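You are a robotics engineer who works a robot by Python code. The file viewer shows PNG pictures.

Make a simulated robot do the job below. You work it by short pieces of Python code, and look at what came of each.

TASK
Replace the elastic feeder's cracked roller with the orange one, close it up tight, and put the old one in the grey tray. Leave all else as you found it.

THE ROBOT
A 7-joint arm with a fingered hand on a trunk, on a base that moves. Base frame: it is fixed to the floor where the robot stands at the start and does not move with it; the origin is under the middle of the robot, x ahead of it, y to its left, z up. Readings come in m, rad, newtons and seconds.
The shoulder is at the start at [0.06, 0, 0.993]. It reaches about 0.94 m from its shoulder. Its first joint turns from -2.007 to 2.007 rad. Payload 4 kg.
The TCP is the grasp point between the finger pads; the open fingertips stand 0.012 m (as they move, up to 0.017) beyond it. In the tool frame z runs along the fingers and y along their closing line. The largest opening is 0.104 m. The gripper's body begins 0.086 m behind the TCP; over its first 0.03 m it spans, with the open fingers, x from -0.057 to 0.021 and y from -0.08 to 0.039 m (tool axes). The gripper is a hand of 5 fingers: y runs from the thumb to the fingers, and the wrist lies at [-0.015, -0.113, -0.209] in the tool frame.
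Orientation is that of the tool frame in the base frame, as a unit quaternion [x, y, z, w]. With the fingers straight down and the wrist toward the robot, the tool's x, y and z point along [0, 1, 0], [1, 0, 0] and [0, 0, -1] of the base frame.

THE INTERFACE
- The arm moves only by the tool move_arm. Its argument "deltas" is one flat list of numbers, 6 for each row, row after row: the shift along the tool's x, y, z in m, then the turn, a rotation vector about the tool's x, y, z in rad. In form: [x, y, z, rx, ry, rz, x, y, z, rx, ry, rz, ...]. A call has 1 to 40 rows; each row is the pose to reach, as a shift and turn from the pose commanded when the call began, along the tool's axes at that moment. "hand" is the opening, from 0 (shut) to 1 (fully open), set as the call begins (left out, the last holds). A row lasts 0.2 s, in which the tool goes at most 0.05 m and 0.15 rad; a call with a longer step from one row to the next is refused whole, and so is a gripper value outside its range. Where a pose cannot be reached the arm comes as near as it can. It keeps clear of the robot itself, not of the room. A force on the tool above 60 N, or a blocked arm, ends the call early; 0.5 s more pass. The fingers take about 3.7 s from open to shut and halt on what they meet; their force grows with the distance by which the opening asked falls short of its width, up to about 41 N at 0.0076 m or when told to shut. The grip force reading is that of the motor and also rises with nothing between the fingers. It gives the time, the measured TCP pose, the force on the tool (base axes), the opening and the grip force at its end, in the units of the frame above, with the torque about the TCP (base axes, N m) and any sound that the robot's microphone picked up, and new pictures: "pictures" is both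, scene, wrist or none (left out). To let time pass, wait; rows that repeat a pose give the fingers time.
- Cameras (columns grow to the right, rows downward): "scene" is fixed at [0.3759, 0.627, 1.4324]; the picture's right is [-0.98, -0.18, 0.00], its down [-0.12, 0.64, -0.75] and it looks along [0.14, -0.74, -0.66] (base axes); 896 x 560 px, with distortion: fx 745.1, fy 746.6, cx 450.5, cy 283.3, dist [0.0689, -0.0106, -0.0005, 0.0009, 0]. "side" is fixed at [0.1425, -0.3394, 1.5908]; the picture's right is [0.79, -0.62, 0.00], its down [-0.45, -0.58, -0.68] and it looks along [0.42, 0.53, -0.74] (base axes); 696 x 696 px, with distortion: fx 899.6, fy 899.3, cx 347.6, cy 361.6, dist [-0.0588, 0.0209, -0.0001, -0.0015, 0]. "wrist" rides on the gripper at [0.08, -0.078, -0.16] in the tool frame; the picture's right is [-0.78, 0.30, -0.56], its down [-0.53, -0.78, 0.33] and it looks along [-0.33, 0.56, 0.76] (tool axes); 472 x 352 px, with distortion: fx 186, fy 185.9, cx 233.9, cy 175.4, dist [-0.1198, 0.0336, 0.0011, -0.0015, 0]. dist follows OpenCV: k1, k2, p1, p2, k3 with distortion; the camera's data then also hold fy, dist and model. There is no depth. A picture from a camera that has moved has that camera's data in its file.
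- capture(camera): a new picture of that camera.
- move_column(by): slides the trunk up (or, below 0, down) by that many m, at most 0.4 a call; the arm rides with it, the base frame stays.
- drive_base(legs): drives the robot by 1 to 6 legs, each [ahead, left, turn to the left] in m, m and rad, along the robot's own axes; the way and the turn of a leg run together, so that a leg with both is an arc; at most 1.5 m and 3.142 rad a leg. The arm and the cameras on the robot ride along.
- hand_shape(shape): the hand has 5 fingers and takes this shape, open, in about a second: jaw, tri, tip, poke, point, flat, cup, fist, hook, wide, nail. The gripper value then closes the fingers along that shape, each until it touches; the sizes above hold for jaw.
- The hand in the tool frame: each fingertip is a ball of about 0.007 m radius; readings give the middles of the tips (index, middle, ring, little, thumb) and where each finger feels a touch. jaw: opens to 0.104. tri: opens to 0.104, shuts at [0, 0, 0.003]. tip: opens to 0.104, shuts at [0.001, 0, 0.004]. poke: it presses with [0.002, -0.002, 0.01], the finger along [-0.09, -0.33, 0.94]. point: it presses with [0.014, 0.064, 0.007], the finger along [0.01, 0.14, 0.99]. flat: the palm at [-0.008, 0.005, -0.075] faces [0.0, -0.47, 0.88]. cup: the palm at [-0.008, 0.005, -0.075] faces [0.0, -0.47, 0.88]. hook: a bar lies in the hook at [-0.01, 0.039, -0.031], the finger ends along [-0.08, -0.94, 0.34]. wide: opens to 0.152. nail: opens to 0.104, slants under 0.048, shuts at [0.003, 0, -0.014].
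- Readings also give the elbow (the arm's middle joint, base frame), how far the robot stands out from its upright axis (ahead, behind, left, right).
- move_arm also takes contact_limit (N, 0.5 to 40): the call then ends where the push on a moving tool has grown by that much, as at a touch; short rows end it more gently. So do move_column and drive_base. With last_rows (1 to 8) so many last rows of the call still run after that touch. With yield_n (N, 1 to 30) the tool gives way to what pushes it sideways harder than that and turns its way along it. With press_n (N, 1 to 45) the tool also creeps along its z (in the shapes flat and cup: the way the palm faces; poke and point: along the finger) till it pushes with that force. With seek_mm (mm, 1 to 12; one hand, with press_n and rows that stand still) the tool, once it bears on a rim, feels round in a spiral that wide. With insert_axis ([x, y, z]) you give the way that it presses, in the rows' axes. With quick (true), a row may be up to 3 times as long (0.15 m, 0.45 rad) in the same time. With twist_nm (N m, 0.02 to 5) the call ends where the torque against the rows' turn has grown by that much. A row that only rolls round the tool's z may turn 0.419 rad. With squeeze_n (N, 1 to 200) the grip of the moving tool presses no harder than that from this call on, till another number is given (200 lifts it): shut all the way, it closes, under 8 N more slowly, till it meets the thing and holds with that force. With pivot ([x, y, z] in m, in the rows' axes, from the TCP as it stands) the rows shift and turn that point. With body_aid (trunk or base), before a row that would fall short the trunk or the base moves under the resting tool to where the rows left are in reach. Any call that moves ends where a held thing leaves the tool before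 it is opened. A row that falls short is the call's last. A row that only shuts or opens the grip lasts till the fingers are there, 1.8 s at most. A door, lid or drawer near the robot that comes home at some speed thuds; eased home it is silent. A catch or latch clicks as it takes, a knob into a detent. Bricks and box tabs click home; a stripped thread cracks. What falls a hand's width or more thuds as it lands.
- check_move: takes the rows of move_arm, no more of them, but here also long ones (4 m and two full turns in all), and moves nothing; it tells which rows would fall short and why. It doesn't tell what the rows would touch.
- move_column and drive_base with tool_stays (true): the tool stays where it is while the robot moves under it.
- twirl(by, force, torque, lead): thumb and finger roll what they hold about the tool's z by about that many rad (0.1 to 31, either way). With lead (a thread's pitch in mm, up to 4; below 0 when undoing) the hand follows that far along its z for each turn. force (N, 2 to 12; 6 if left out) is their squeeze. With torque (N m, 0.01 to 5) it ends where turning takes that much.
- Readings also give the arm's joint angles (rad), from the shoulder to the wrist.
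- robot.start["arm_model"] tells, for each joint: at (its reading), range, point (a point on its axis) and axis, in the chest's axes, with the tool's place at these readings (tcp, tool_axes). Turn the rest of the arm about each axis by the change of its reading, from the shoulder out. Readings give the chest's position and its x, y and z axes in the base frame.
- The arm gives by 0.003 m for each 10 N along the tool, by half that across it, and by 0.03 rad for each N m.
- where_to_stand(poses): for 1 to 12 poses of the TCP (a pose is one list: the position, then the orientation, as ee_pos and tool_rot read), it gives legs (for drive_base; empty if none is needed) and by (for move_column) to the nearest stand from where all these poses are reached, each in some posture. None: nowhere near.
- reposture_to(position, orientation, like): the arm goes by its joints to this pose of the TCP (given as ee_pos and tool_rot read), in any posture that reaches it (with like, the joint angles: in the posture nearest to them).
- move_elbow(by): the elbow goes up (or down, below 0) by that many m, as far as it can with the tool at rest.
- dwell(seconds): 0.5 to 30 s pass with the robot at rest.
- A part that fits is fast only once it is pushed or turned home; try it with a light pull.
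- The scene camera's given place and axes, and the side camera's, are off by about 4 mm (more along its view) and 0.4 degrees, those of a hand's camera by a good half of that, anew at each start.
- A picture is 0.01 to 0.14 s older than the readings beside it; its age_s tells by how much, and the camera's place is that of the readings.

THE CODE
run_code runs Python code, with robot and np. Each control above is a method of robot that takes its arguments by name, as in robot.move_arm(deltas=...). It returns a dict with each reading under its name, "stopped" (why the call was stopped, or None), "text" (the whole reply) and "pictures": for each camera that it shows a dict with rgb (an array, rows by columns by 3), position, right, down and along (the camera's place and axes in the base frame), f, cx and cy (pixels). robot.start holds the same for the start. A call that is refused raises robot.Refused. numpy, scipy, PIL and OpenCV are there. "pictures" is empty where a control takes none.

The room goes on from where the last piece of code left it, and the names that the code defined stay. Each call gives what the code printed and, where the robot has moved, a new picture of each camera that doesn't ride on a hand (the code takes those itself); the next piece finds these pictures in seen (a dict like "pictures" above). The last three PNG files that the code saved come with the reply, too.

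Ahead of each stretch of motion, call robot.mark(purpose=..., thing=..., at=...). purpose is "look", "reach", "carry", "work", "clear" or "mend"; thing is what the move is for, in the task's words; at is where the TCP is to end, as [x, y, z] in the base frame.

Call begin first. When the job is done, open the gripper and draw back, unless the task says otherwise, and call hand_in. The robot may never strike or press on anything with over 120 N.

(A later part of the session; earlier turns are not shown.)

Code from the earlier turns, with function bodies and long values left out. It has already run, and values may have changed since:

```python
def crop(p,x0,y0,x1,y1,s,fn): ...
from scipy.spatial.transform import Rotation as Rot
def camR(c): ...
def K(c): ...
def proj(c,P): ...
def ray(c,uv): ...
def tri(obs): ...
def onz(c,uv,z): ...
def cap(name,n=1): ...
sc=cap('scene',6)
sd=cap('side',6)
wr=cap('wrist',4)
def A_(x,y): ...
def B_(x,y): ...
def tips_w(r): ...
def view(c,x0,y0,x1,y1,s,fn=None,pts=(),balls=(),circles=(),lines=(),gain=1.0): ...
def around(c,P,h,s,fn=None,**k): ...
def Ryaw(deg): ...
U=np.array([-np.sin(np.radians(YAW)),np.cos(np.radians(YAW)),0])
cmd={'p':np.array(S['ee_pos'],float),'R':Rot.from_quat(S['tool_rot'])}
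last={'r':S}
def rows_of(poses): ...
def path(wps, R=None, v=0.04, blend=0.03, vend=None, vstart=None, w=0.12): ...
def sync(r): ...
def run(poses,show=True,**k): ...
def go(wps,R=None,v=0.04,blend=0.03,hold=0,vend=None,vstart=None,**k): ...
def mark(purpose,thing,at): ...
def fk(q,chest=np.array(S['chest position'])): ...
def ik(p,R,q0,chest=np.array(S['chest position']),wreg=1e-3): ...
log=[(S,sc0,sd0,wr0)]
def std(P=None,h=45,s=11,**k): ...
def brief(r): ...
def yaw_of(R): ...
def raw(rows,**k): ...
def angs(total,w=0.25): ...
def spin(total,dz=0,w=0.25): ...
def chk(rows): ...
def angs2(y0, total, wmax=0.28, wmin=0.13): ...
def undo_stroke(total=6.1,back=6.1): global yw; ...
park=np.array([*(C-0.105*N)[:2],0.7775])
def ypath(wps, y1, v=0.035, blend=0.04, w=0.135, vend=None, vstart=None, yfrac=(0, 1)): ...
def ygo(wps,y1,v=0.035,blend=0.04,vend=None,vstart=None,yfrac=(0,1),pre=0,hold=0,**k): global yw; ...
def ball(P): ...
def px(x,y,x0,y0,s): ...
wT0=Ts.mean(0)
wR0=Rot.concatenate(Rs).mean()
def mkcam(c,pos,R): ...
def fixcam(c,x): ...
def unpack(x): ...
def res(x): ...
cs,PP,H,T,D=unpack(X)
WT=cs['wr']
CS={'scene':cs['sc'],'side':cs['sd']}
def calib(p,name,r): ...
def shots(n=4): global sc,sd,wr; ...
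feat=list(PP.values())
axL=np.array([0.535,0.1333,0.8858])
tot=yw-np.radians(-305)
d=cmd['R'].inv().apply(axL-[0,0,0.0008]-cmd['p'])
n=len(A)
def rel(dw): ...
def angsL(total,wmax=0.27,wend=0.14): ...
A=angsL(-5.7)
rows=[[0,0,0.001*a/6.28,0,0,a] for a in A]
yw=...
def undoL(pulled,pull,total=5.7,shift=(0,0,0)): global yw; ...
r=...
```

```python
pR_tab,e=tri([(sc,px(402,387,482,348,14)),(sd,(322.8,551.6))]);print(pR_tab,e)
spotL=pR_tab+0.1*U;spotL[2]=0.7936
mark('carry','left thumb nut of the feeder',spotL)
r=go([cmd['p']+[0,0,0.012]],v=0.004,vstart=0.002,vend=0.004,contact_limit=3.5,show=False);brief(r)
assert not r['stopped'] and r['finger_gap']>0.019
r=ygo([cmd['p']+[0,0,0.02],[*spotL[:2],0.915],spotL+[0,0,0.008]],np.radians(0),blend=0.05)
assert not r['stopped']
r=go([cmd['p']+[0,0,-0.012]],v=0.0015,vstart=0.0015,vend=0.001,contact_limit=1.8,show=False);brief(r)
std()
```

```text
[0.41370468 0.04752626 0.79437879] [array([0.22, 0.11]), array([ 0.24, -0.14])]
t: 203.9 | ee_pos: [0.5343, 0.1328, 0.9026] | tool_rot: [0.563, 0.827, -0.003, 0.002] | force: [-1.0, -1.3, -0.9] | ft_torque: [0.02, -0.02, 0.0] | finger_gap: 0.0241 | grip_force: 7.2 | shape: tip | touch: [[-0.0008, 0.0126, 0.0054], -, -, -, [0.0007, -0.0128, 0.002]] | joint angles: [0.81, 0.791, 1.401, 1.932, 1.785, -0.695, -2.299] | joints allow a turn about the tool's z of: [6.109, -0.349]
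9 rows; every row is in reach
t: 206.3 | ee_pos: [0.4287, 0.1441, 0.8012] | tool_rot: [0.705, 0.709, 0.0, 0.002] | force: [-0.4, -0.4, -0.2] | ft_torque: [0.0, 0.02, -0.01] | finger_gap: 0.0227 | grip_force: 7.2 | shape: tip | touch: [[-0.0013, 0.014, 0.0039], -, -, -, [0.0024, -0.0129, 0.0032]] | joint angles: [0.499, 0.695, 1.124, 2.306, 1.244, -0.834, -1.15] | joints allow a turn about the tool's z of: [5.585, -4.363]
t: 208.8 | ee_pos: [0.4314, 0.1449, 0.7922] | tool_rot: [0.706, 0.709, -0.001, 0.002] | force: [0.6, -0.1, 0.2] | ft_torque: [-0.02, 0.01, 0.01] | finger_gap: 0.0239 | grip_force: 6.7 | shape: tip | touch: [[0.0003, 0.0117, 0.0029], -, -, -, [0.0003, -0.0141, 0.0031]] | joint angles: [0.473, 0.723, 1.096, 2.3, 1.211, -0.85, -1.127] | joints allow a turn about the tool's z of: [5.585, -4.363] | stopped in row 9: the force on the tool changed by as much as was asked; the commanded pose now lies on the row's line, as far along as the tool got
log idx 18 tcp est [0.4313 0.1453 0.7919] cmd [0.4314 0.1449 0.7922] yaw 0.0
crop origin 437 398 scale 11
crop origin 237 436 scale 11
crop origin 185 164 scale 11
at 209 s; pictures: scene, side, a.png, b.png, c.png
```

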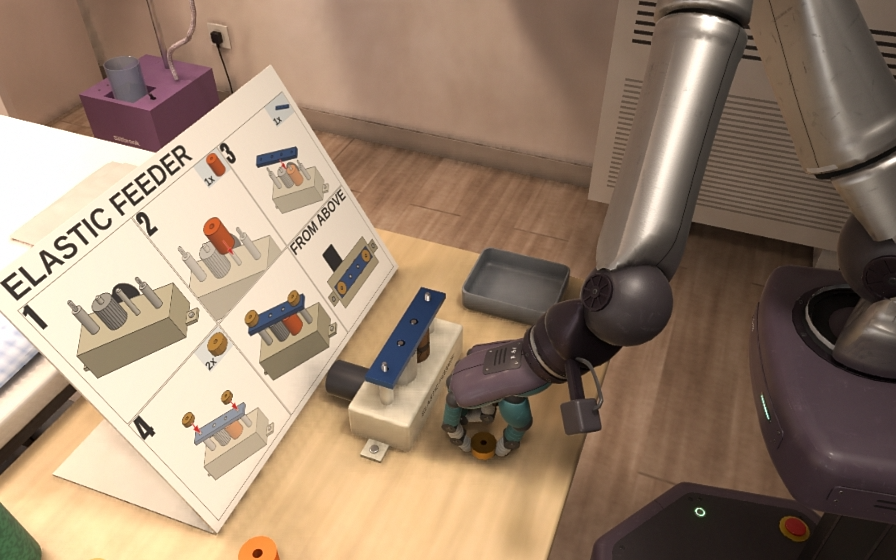

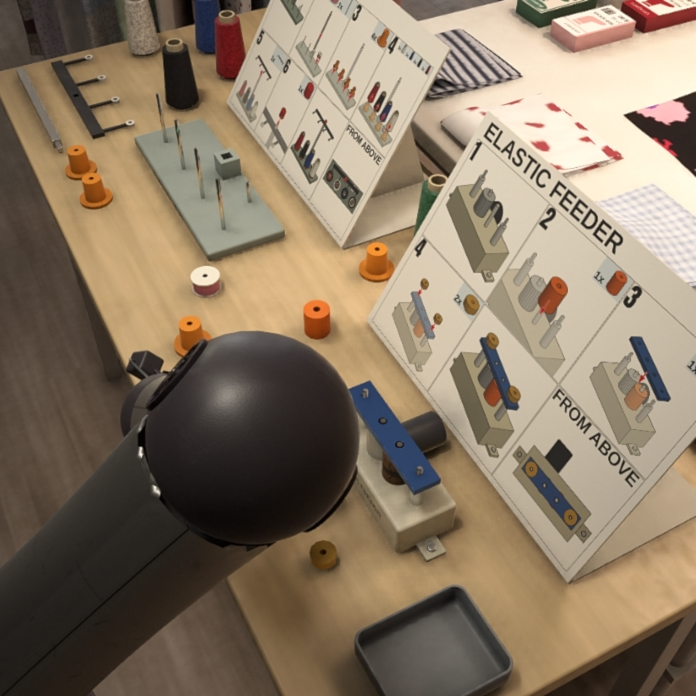

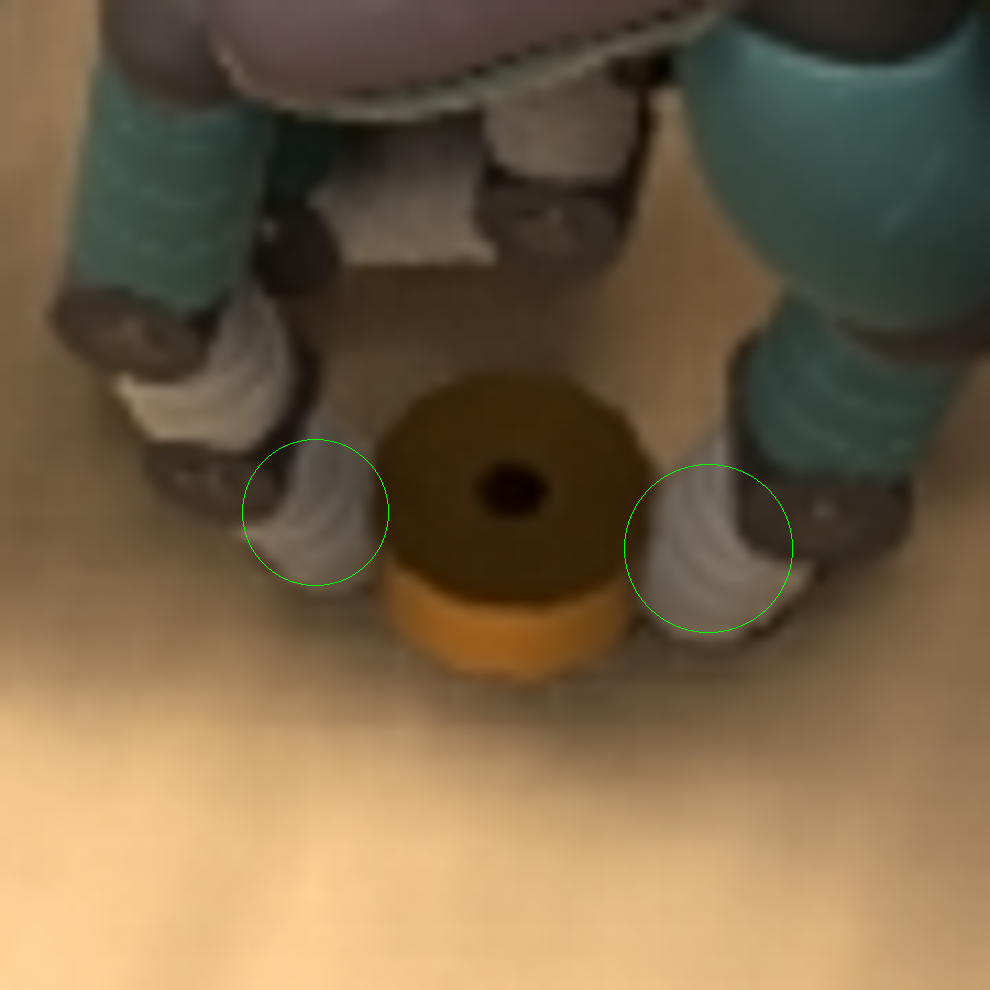

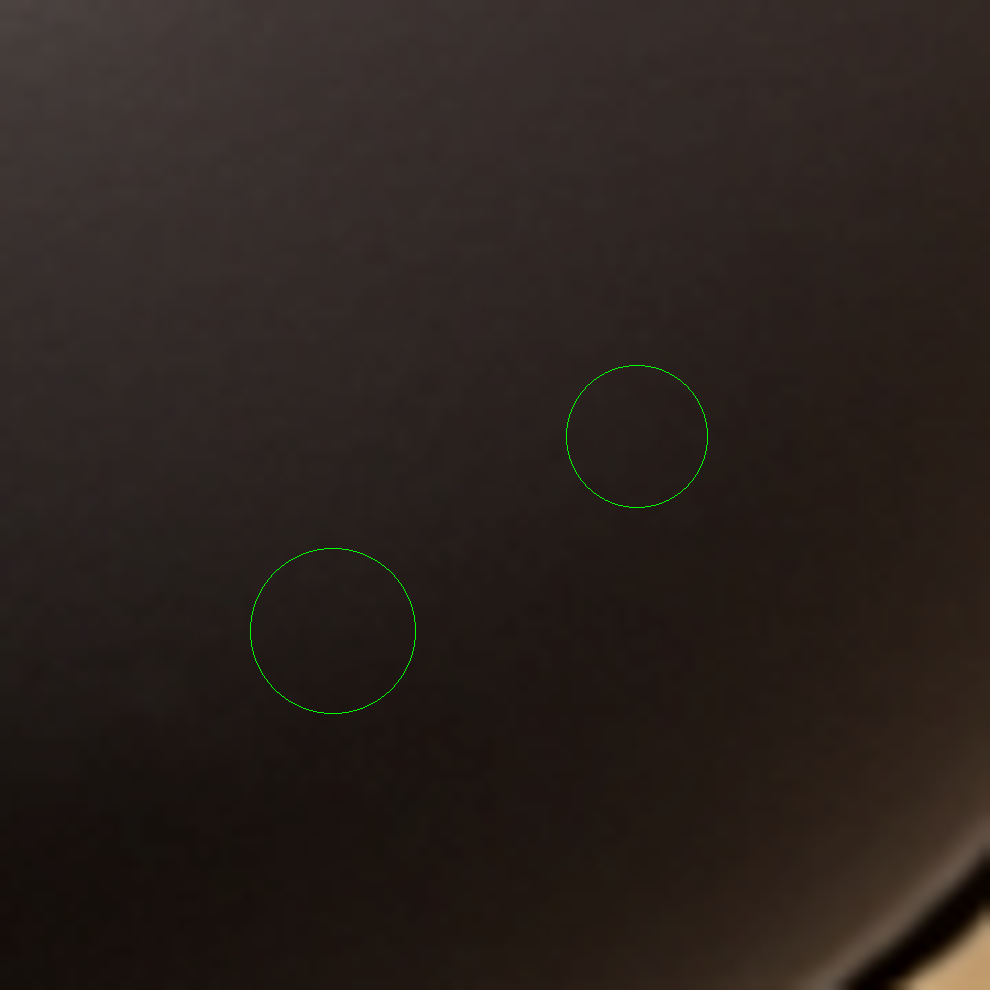

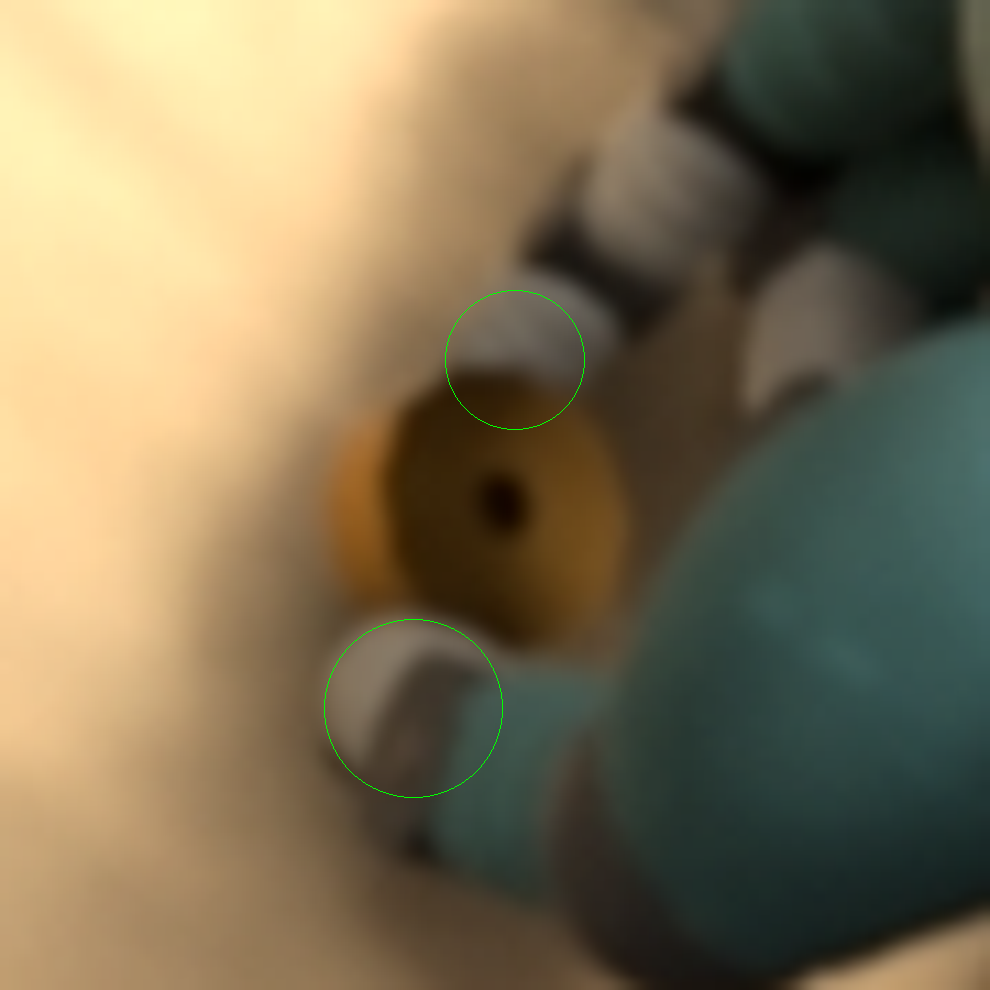

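```python
mark('clear','left thumb nut of the feeder',cmd['p'])
raw([[0]*6],hand=0.42)
PC=(PP['nR']+PP['nL']+PP['pR']+PP['pL'])/4;PC[2]=0.872
dv=PP['nL']-PP['nR'];YAW=-np.degrees(np.arctan2(dv[0],dv[1]));print(PC,YAW)
U=np.array([-np.sin(np.radians(YAW)),np.cos(np.radians(YAW)),0]); N=np.array([np.cos(np.radians(YAW)),np.sin(np.radians(YAW)),0]);RW=Ryaw(YAW)
mark('reach','blue top plate of the feeder',PC)
r=ygo([cmd['p']+[0,0,0.115],PC+[0,0,0.04]],np.radians(YAW),v=0.028,blend=0.05)
r=robot.hand_shape(shape='tri');last['r']=r;brief(r);print(r['fingertips'])
def std(P=None,h=45,s=11,fing=None,**k):
    shots()
    r=last['r'];tw=wr['tcp']+wr['R'].apply(np.array(r['fingertips']))
    B=[(tw[0],.007),(tw[4],.008)]+([(tw[1],.007)] if r['shape']=='tri' else [])
    P=np.array(r['ee_pos']) if P is None else np.array(P)
    around(sc,P,h,s,'a.png',balls=B,**k)
    around(sd,P,h,s,'b.png',balls=B,gain=1.4,**k)
    around(wr,P,h,s,'c.png',balls=B,gain=1.1,**k)
def rect(c,a,b,z): return [np.array([*(c+i*a*U+j*b*N)[:2],z]) for i,j in ((1,1),(1,-1),(-1,-1),(-1,1),(1,1))]
std(P=PC,h=80,s=6,pts=feat[2:],lines=[rect(PC,.071,.014,.872),rect(PC,.071,.014,.864)])
```

```text
t: 210.4 | ee_pos: [0.4316, 0.1448, 0.7924] | tool_rot: [0.705, 0.709, -0.001, 0.002] | force: [0.4, -0.5, 1.1] | mean force: [-0.18, -0.09, -0.25] | ft_torque: [0.0, 0.02, -0.01] | finger_gap: 0.0448 | grip_force: 0.0 | shape: tip | joint angles: [0.473, 0.723, 1.098, 2.299, 1.211, -0.848, -1.127] | joints allow a turn about the tool's z of: [5.585, -4.363]
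[0.52461279 0.07794468 0.872     ] -10.520322877967676
10 rows; every row is in reach
t: 213.0 | ee_pos: [0.5236, 0.0774, 0.9108] | tool_rot: [0.77, 0.638, 0.002, -0.002] | force: [0.2, 0.1, -0.2] | ft_torque: [0.0, -0.01, -0.01] | finger_gap: 0.0448 | grip_force: 0.0 | shape: tip | joint angles: [0.805, 0.574, 1.309, 1.998, 1.756, -0.824, -1.709] | joints allow a turn about the tool's z of: [5.585, -0.873]
t: 213.9 | ee_pos: [0.5237, 0.0774, 0.9108] | tool_rot: [0.77, 0.638, 0.002, -0.002] | force: [-0.3, -0.7, -0.1] | ft_torque: [-0.01, 0.02, -0.02] | finger_gap: 0.0962 | grip_force: 0.0 | shape: tri | joint angles: [0.805, 0.574, 1.307, 2.0, 1.754, -0.824, -1.705]
[[0.0086, 0.059, 0.0026], [-0.0096, 0.0542, 0.0038], [-0.0253, -0.0071, -0.0559], [-0.0362, -0.0079, -0.0618], [0.0007, -0.0598, 0.0029]]
log idx 19 tcp est [0.5235 0.0775 0.9103] cmd [0.5246 0.0779 0.912 ] yaw -10.5
crop origin 327 252 scale 6
crop origin 311 352 scale 6
crop origin 132 135 scale 6
at 214 s; pictures: scene, side, a.png, b.png, c.png
```

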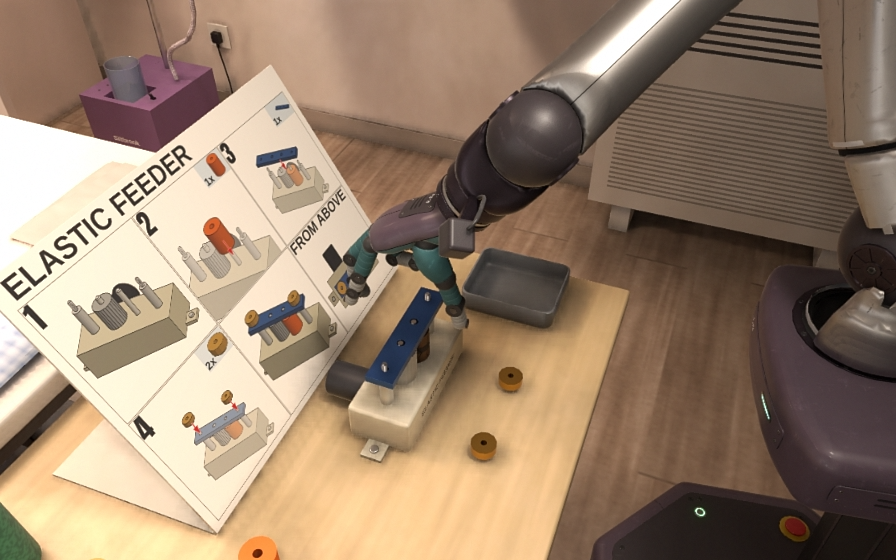

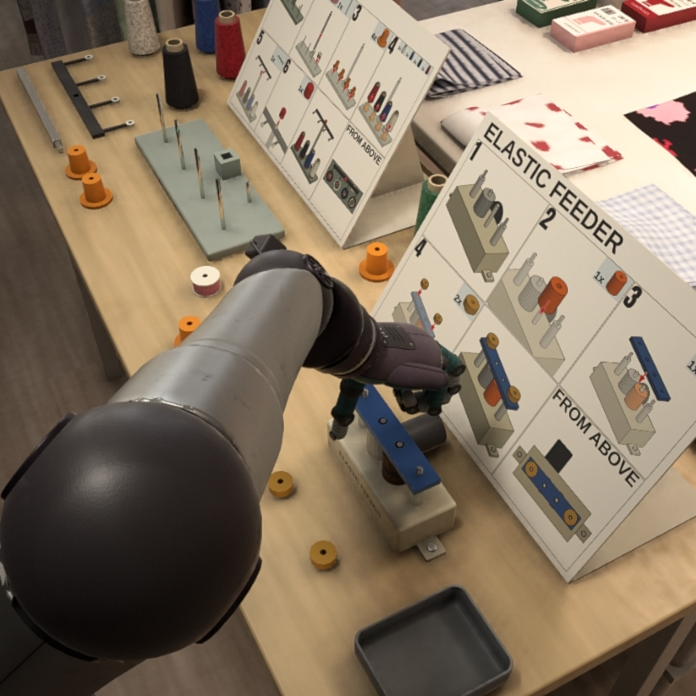

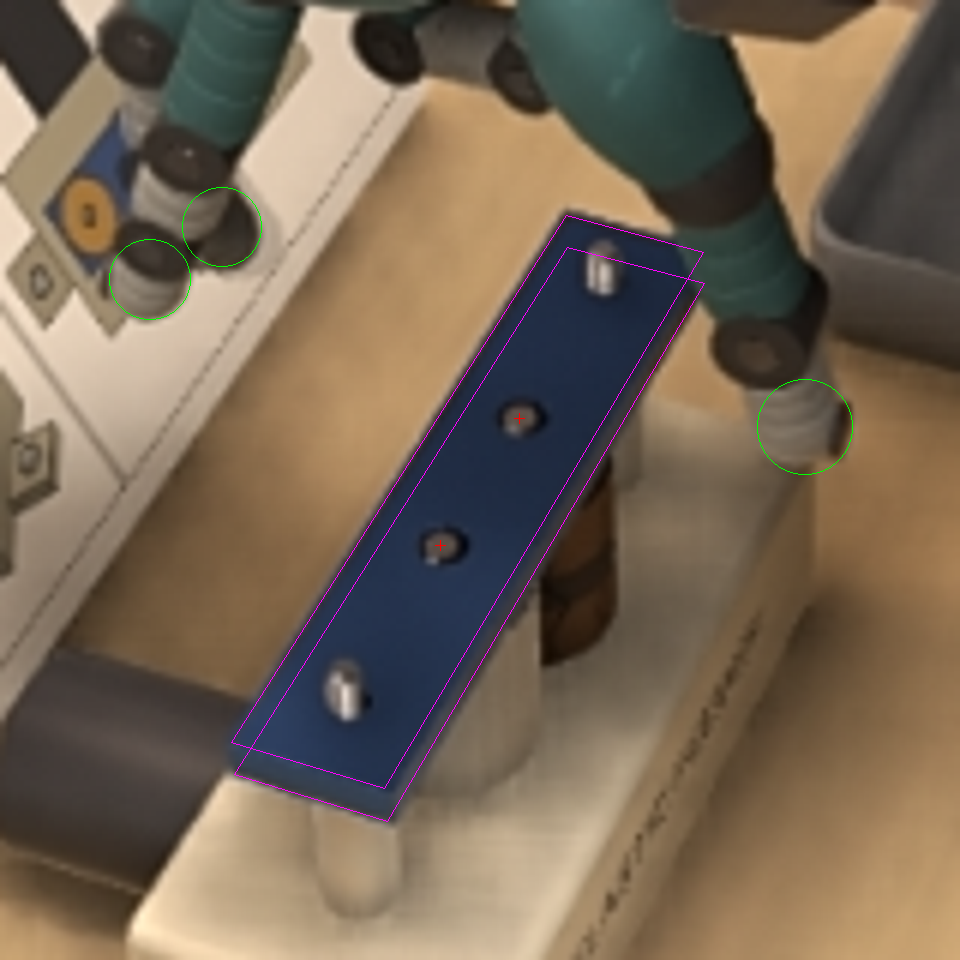

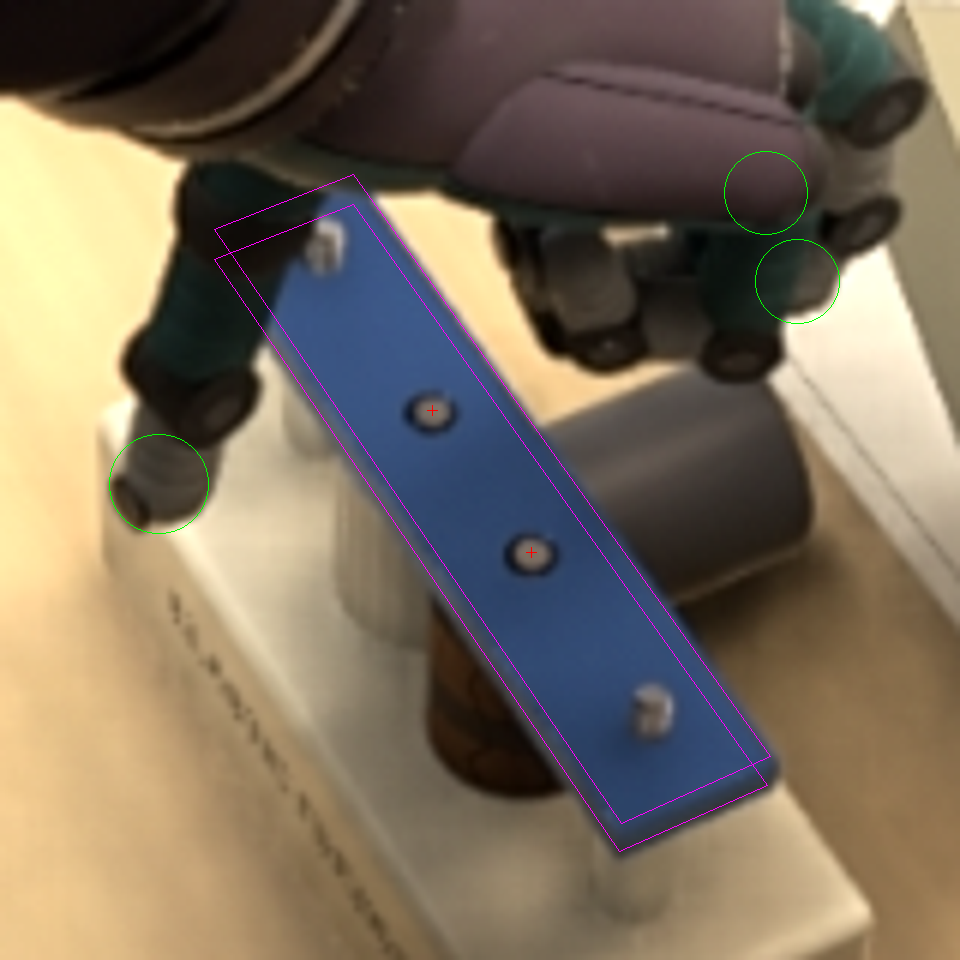

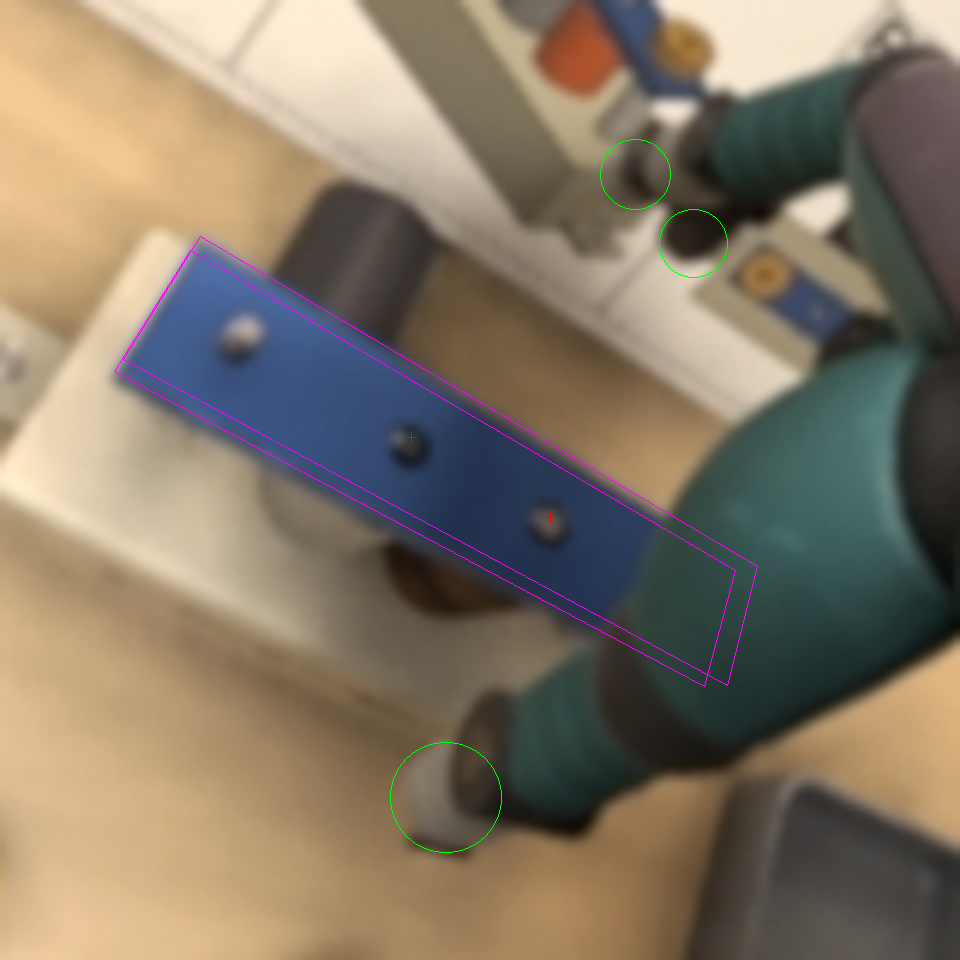

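```python
r=go([PC+[0.0005,0,0.0012]],v=0.005,hand=0.38,hold=2,show=False);brief(r);print(r['fingertips'])
std(P=PC,h=50,s=10,pts=feat[2:],lines=[rect(PC,.0715,.014,.872)])
```

```text
t: 216.7 | ee_pos: [0.5259, 0.0764, 0.8729] | tool_rot: [0.77, 0.638, 0.002, -0.002] | force: [-0.4, -0.2, 0.4] | mean force: [-0.11, -0.11, 0.02] | ft_torque: [0.02, -0.01, -0.04] | finger_gap: 0.0397 | grip_force: 0.1 | shape: tri | joint angles: [0.721, 0.634, 1.197, 2.033, 1.607, -0.794, -1.576] | joints allow a turn about the tool's z of: [5.585, -0.873]
[[0.0085, 0.0263, 0.0035], [-0.0089, 0.0262, 0.0045], [-0.0253, -0.0071, -0.0559], [-0.0371, -0.0084, -0.0608], [-0.0003, -0.028, 0.0032]]
log idx 20 tcp est [0.5254 0.0767 0.873 ] cmd [0.5251 0.0779 0.8732] yaw -10.5
crop origin 357 282 scale 10
crop origin 341 382 scale 10
crop origin 177 160 scale 10
at 217 s; pictures: scene, side, a.png, b.png, c.png
```

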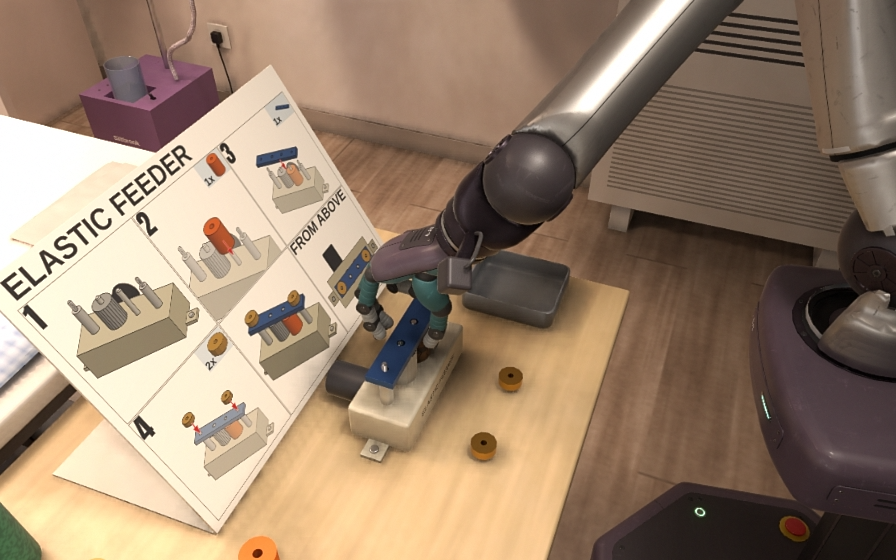

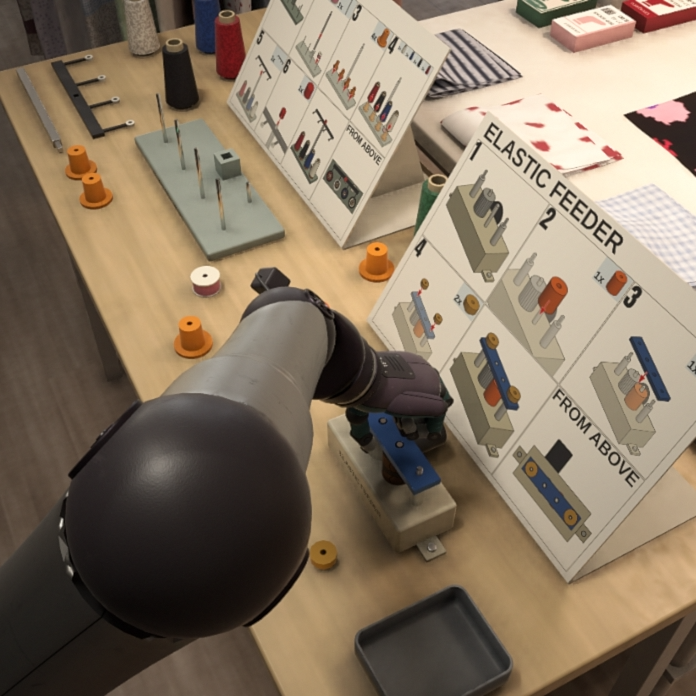

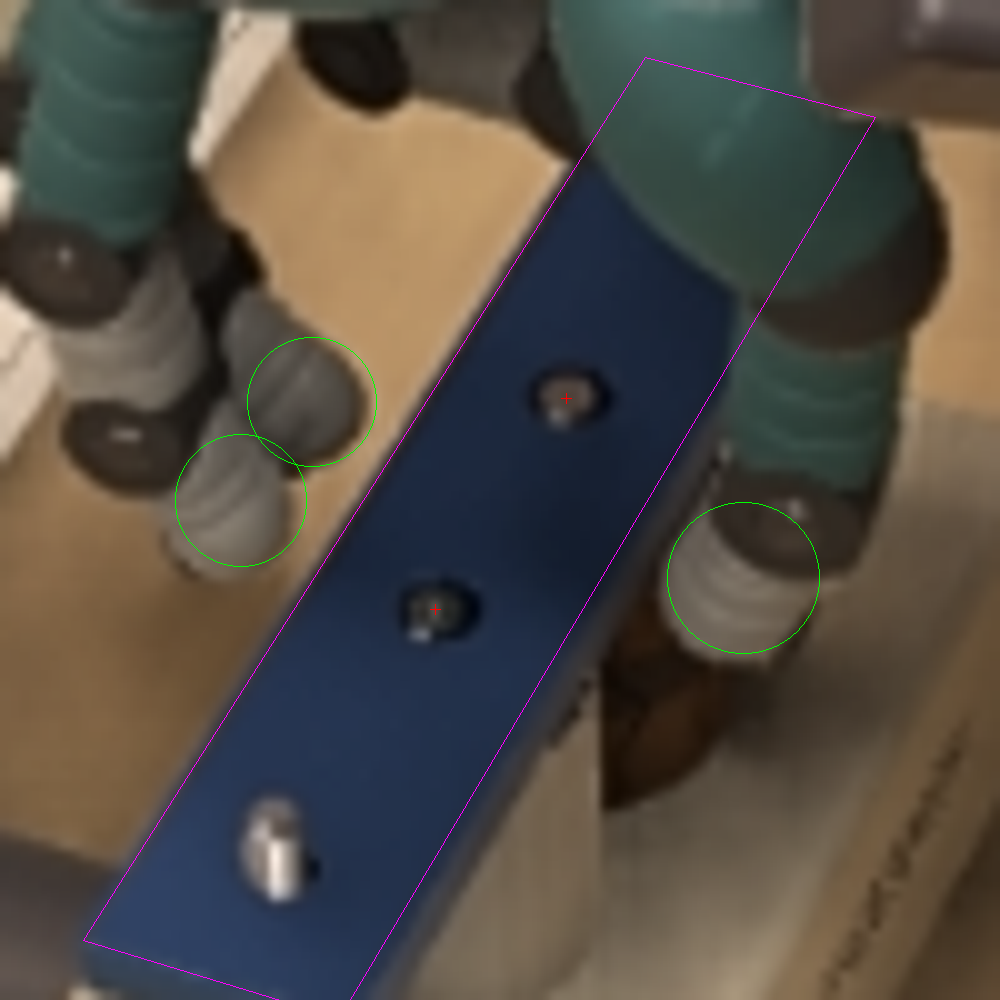

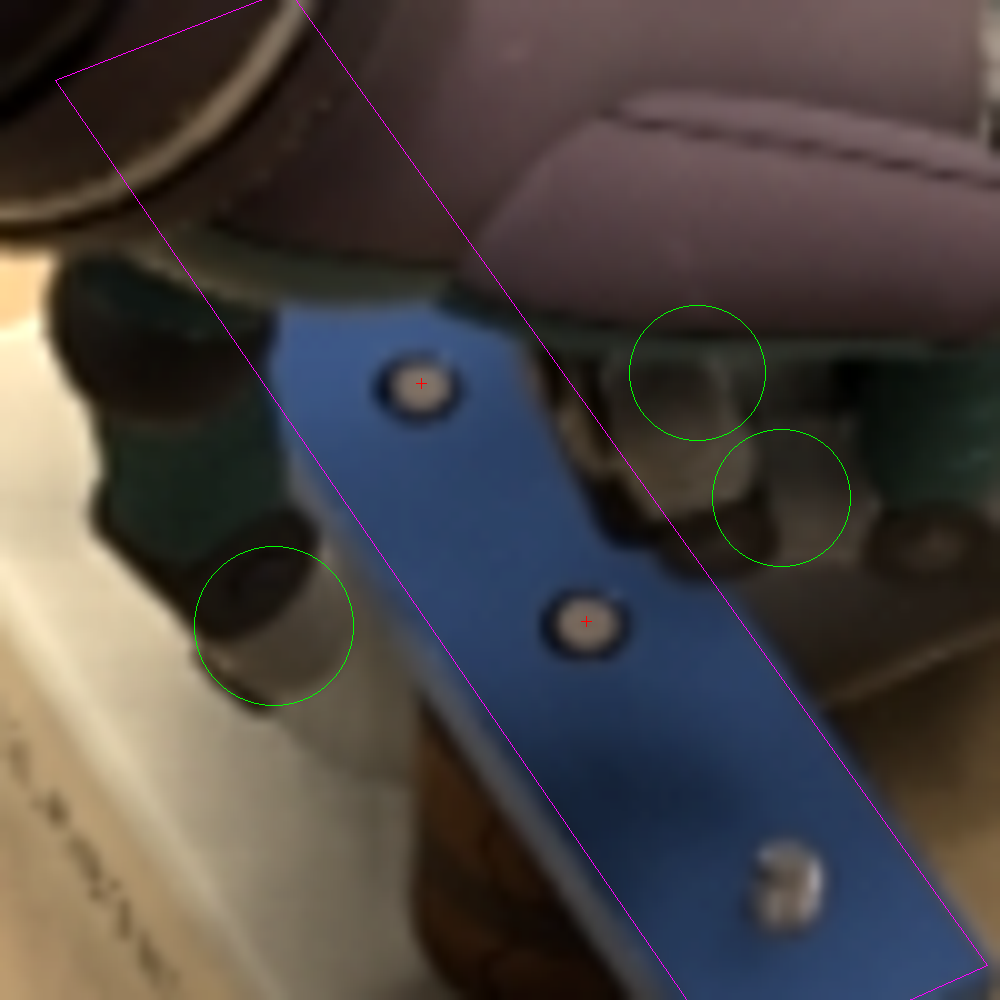

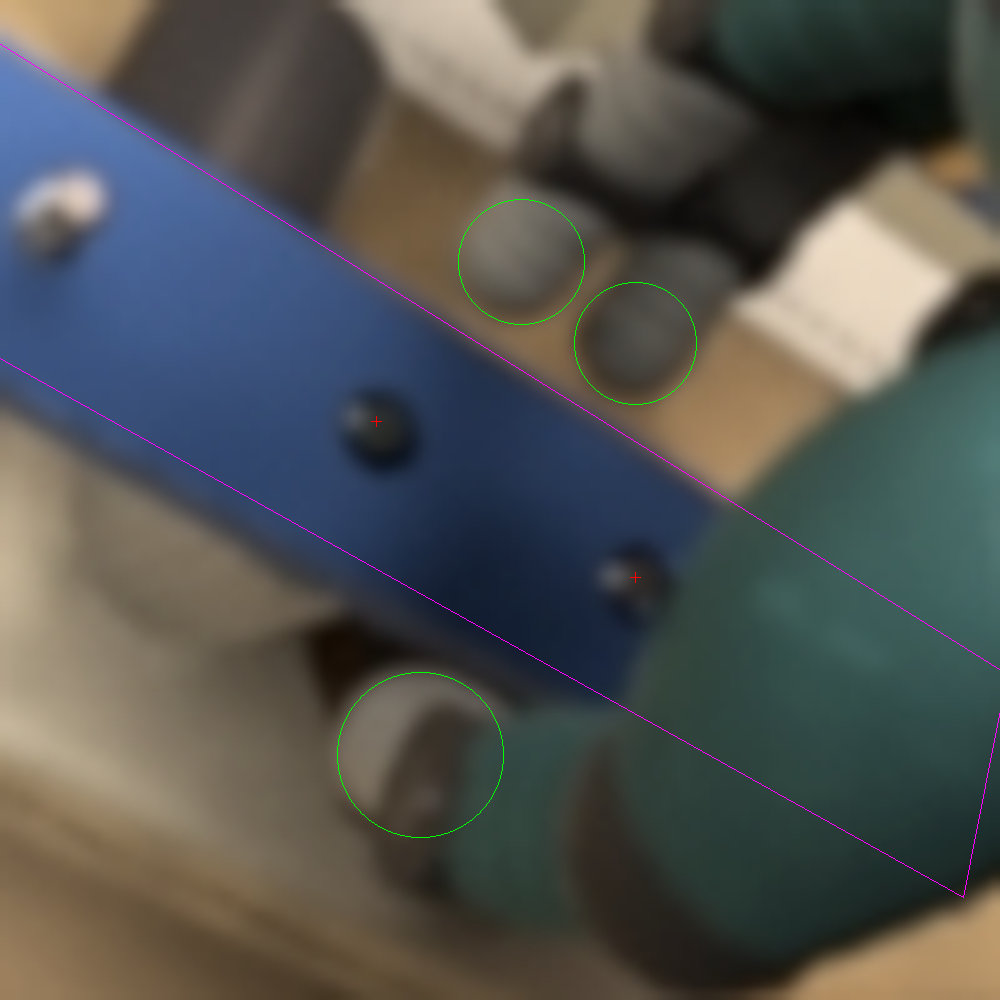

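```python
raw([rel([-0.0009,0.001,-0.0008])],hand=0.33)
r=raw([[0]*6],hand=0.0,squeeze_n=7.5)
assert 0.02<r['finger_gap']<0.032 and np.linalg.norm(r['force'])<5
shots();gripP=cmd['p'].copy()
mark('carry','blue top plate of the feeder',[*park[:2],0.803])
r=go([cmd['p']+[0,0,0.026]],v=0.004,vstart=0.002,vend=0.004,contact_limit=4,show=False);brief(r)
std(P=PC+[0,0,.02],h=80,s=6,lines=[rect(PC,.0715,.014,.872+.026)])
```

```text
t: 217.4 | ee_pos: [0.525, 0.0762, 0.8722] | tool_rot: [0.77, 0.638, 0.002, -0.002] | force: [-0.4, -0.1, 0.3] | ft_torque: [-0.02, 0.03, -0.01] | finger_gap: 0.0348 | grip_force: 0.0 | shape: tri | joint angles: [0.723, 0.632, 1.197, 2.037, 1.606, -0.792, -1.571] | joints allow a turn about the tool's z of: [5.585, -0.873]
t: 218.9 | ee_pos: [0.5249, 0.0762, 0.8721] | tool_rot: [0.77, 0.638, 0.002, -0.002] | force: [-0.7, -0.3, 0.0] | mean force: [0.3, 0.16, 0.11] | ft_torque: [0.04, -0.05, -0.02] | finger_gap: 0.0272 | grip_force: 7.7 | shape: tri | touch: [[0.0093, 0.0151, 0.0044], [-0.0083, 0.0149, 0.0026], -, -, [-0.0005, -0.0144, 0.002]] | joint angles: [0.723, 0.632, 1.196, 2.037, 1.606, -0.792, -1.571] | joints allow a turn about the tool's z of: [5.585, -0.873]
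log idx 21 tcp est [0.5245 0.0768 0.8716] cmd [0.5242 0.0789 0.8724] yaw -10.5
t: 220.7 | ee_pos: [0.5237, 0.0781, 0.897] | tool_rot: [0.77, 0.638, 0.002, -0.002] | force: [-0.6, 0.5, 0.1] | ft_torque: [-0.02, 0.02, 0.02] | finger_gap: 0.0262 | grip_force: 7.5 | shape: tri | touch: [[0.0091, 0.0148, 0.0033], [-0.0086, 0.0145, 0.005], -, -, [-0.0005, -0.0154, 0.0034]] | joint angles: [0.773, 0.586, 1.264, 2.014, 1.709, -0.806, -1.66] | joints allow a turn about the tool's z of: [5.585, -0.873]
log idx 22 tcp est [0.5238 0.0778 0.897 ] cmd [0.5242 0.0789 0.8984] yaw -10.5
crop origin 326 238 scale 6
crop origin 311 340 scale 6
crop origin 147 130 scale 6
at 221 s; pictures: scene, side, a.png, b.png, c.png
```

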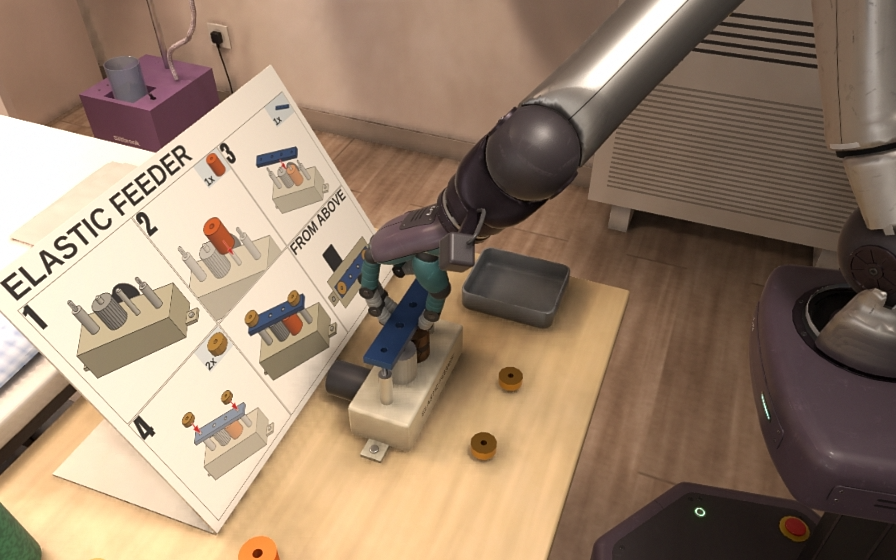

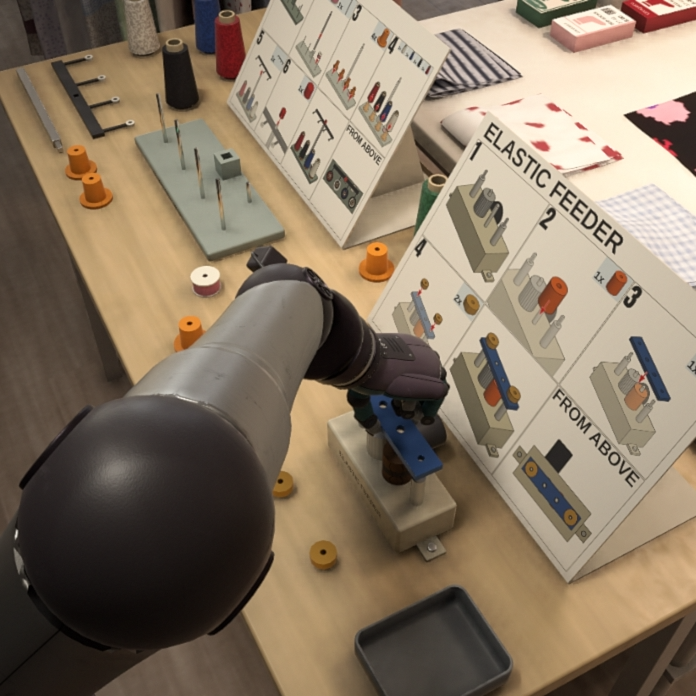

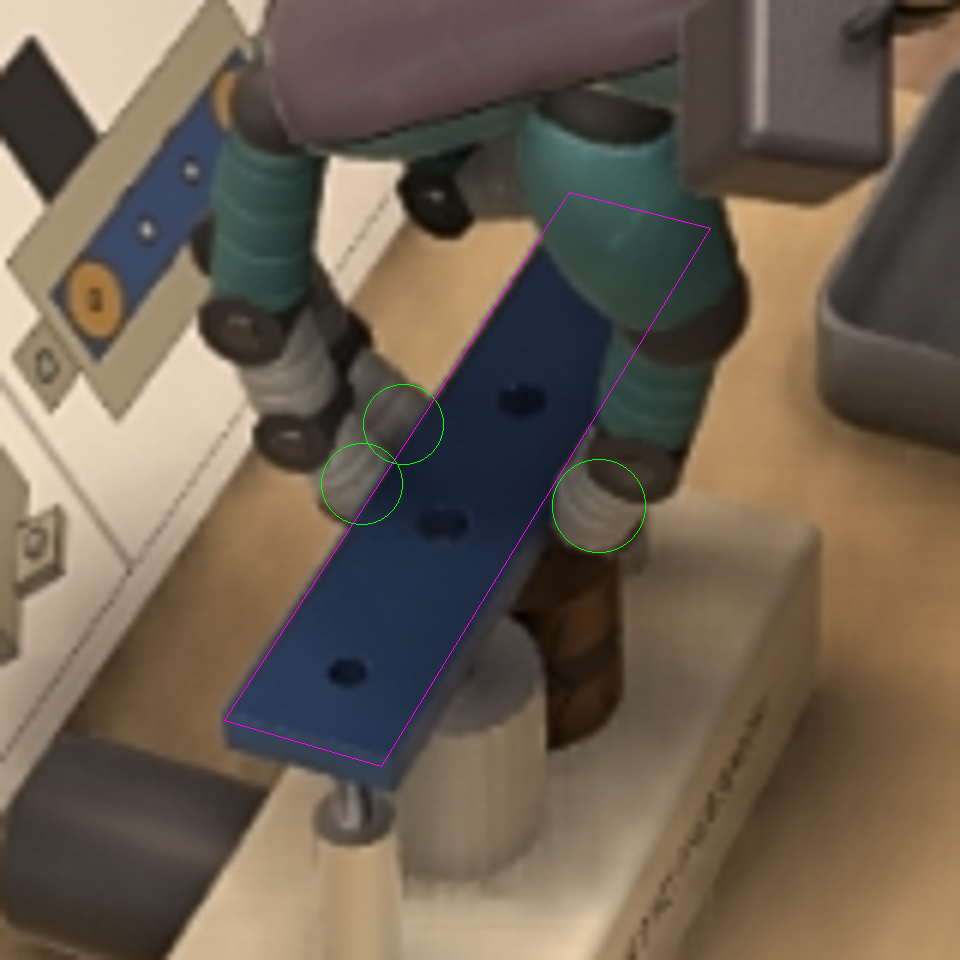

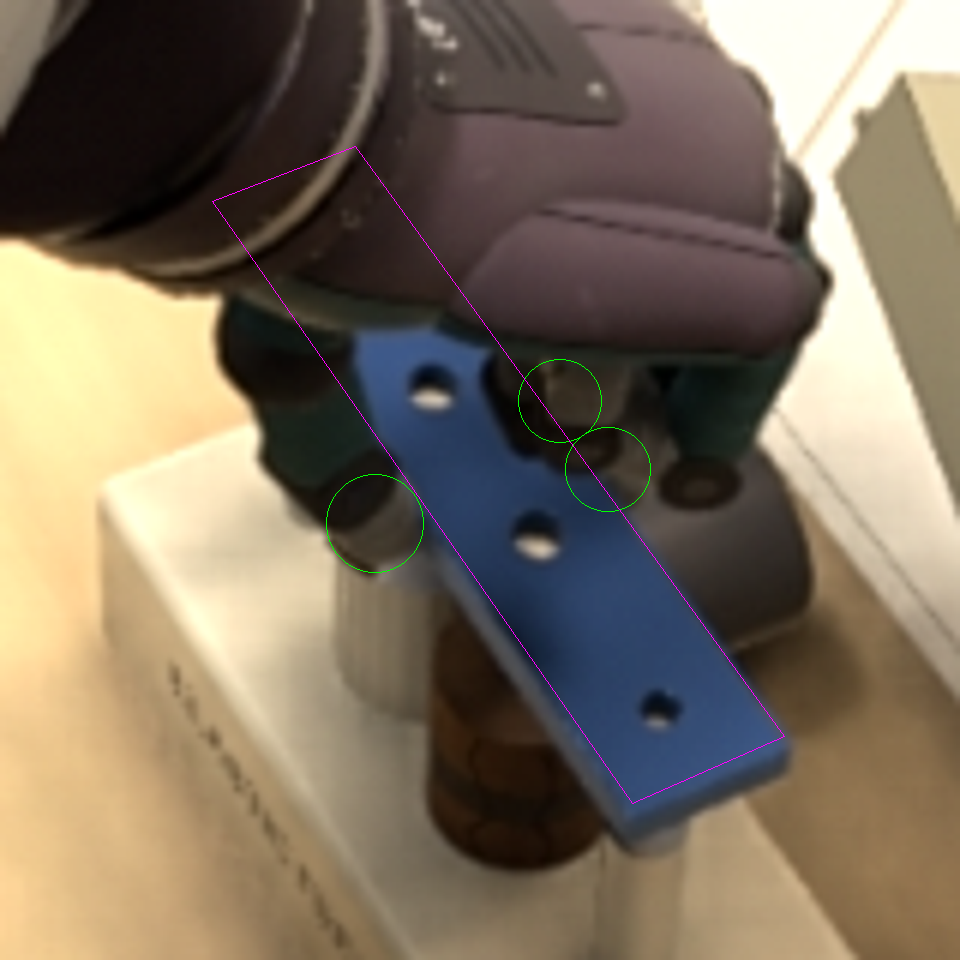

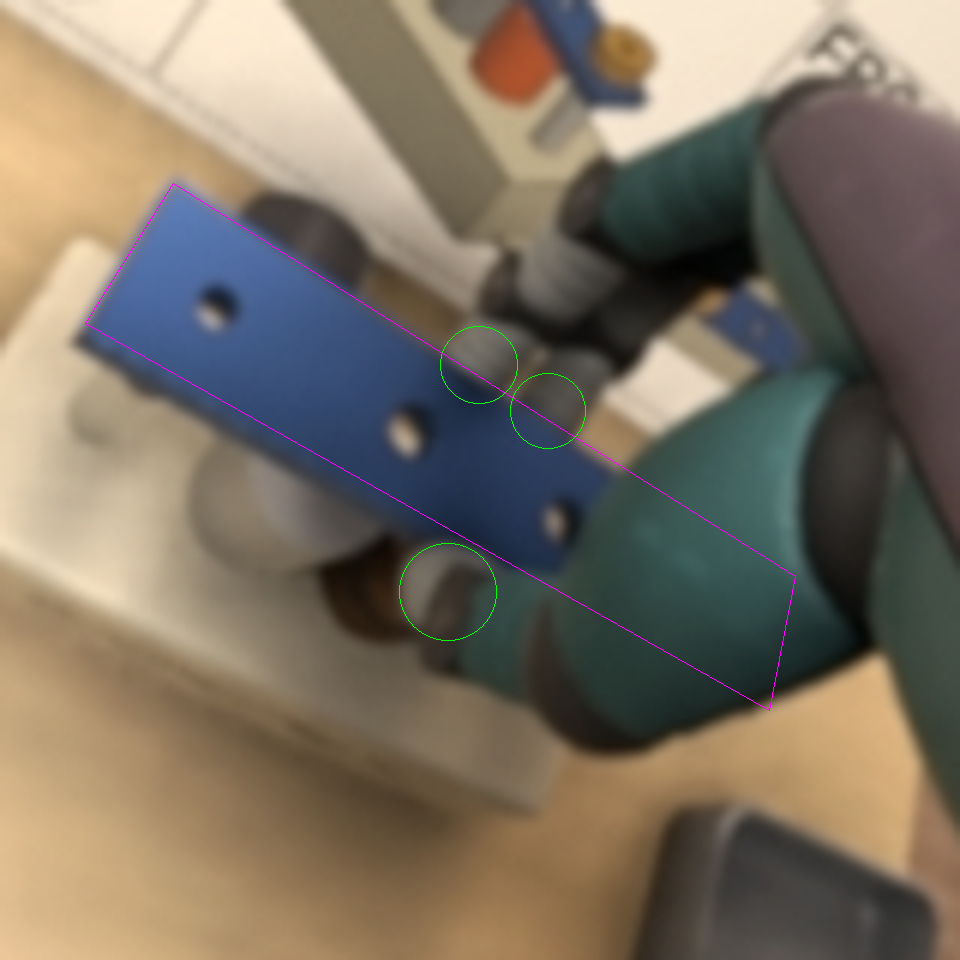

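```python
def dark(c,uv,rad=6):
    g=c['rgb'].astype(float).sum(2);uv=np.array(uv,float)
    for it in range(3):
        x0,y0=np.round(uv).astype(int);ys,xs=np.mgrid[y0-rad:y0+rad+1,x0-rad:x0+rad+1]
        ok=(ys<g.shape[0]);ys=np.minimum(ys,g.shape[0]-1)
        a=g[ys,xs];m=((xs-uv[0])**2+(ys-uv[1])**2<=rad**2)&ok
        w=np.clip((np.percentile(a[m],65)+a[m].min())/2-a,0,None)*m
        uv=np.array([(w*xs).sum(),(w*ys).sum()])/w.sum()
    return uv
def locate(l,P,cams=('scene','side')):
    obs=[]
    for nm in cams:
        c=calib(log[l][{'scene':1,'side':2,'wrist':3}[nm]],nm,log[l][0]);obs.append((c,dark(c,proj(c,P)[0])))
    return tri(obs)
tR,e=locate(19,pR_tab);print(tR,e)
tL,e=locate(19,[0.4314,0.1455,0.7945]);print(tL,e)
tO,e=locate(19,[0.605,0.315,0.818]);print(tO,e)
pk=(tR+tL)/2;d=tL-tR;print(pk,-np.degrees(np.arctan2(d[0],d[1])))
mark('carry','blue top plate of the feeder',pk+[0,0,.008])
r=ygo([[*(PC-0.02*N)[:2],0.903],[*pk[:2],0.90],pk+[0,0,0.017]],np.radians(YAW),v=0.022,blend=0.04)
assert not r['stopped']
std(P=pk,h=80,s=6,lines=[rect(pk,.0715,.014,pk[2]+0.017)])
```

```text
[0.41370734 0.04740853 0.79440418] [array([0.21, 0.1 ]), array([ 0.23, -0.13])]
[0.42964148 0.14533356 0.79444839] [array([0.26, 0.13]), array([ 0.24, -0.13])]
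[0.61076991 0.31184139 0.81257077] [array([-4.16, -2.49]), array([-2.77,  2.06])]
[0.42167441 0.09637104 0.79442628] -9.242040404109364
11 rows; every row is in reach
t: 223.4 | ee_pos: [0.4196, 0.097, 0.8117] | tool_rot: [0.769, 0.639, 0.0, -0.004] | force: [-0.5, -0.1, -0.3] | ft_torque: [-0.02, -0.03, 0.02] | finger_gap: 0.0267 | grip_force: 7.6 | shape: tri | touch: [[0.0083, 0.0152, 0.0042], [-0.0087, 0.0151, 0.0036], -, -, [-0.0003, -0.0154, 0.003]] | joint angles: [0.609, 0.578, 1.133, 2.363, 1.337, -0.808, -1.068] | joints allow a turn about the tool's z of: [5.585, -4.538]
log idx 23 tcp est [0.4193 0.097  0.8107] cmd [0.4217 0.0964 0.8114] yaw -10.5
crop origin 418 327 scale 6
crop origin 221 435 scale 6
crop origin 142 130 scale 6
at 223 s; pictures: scene, side, a.png, b.png, c.png
```

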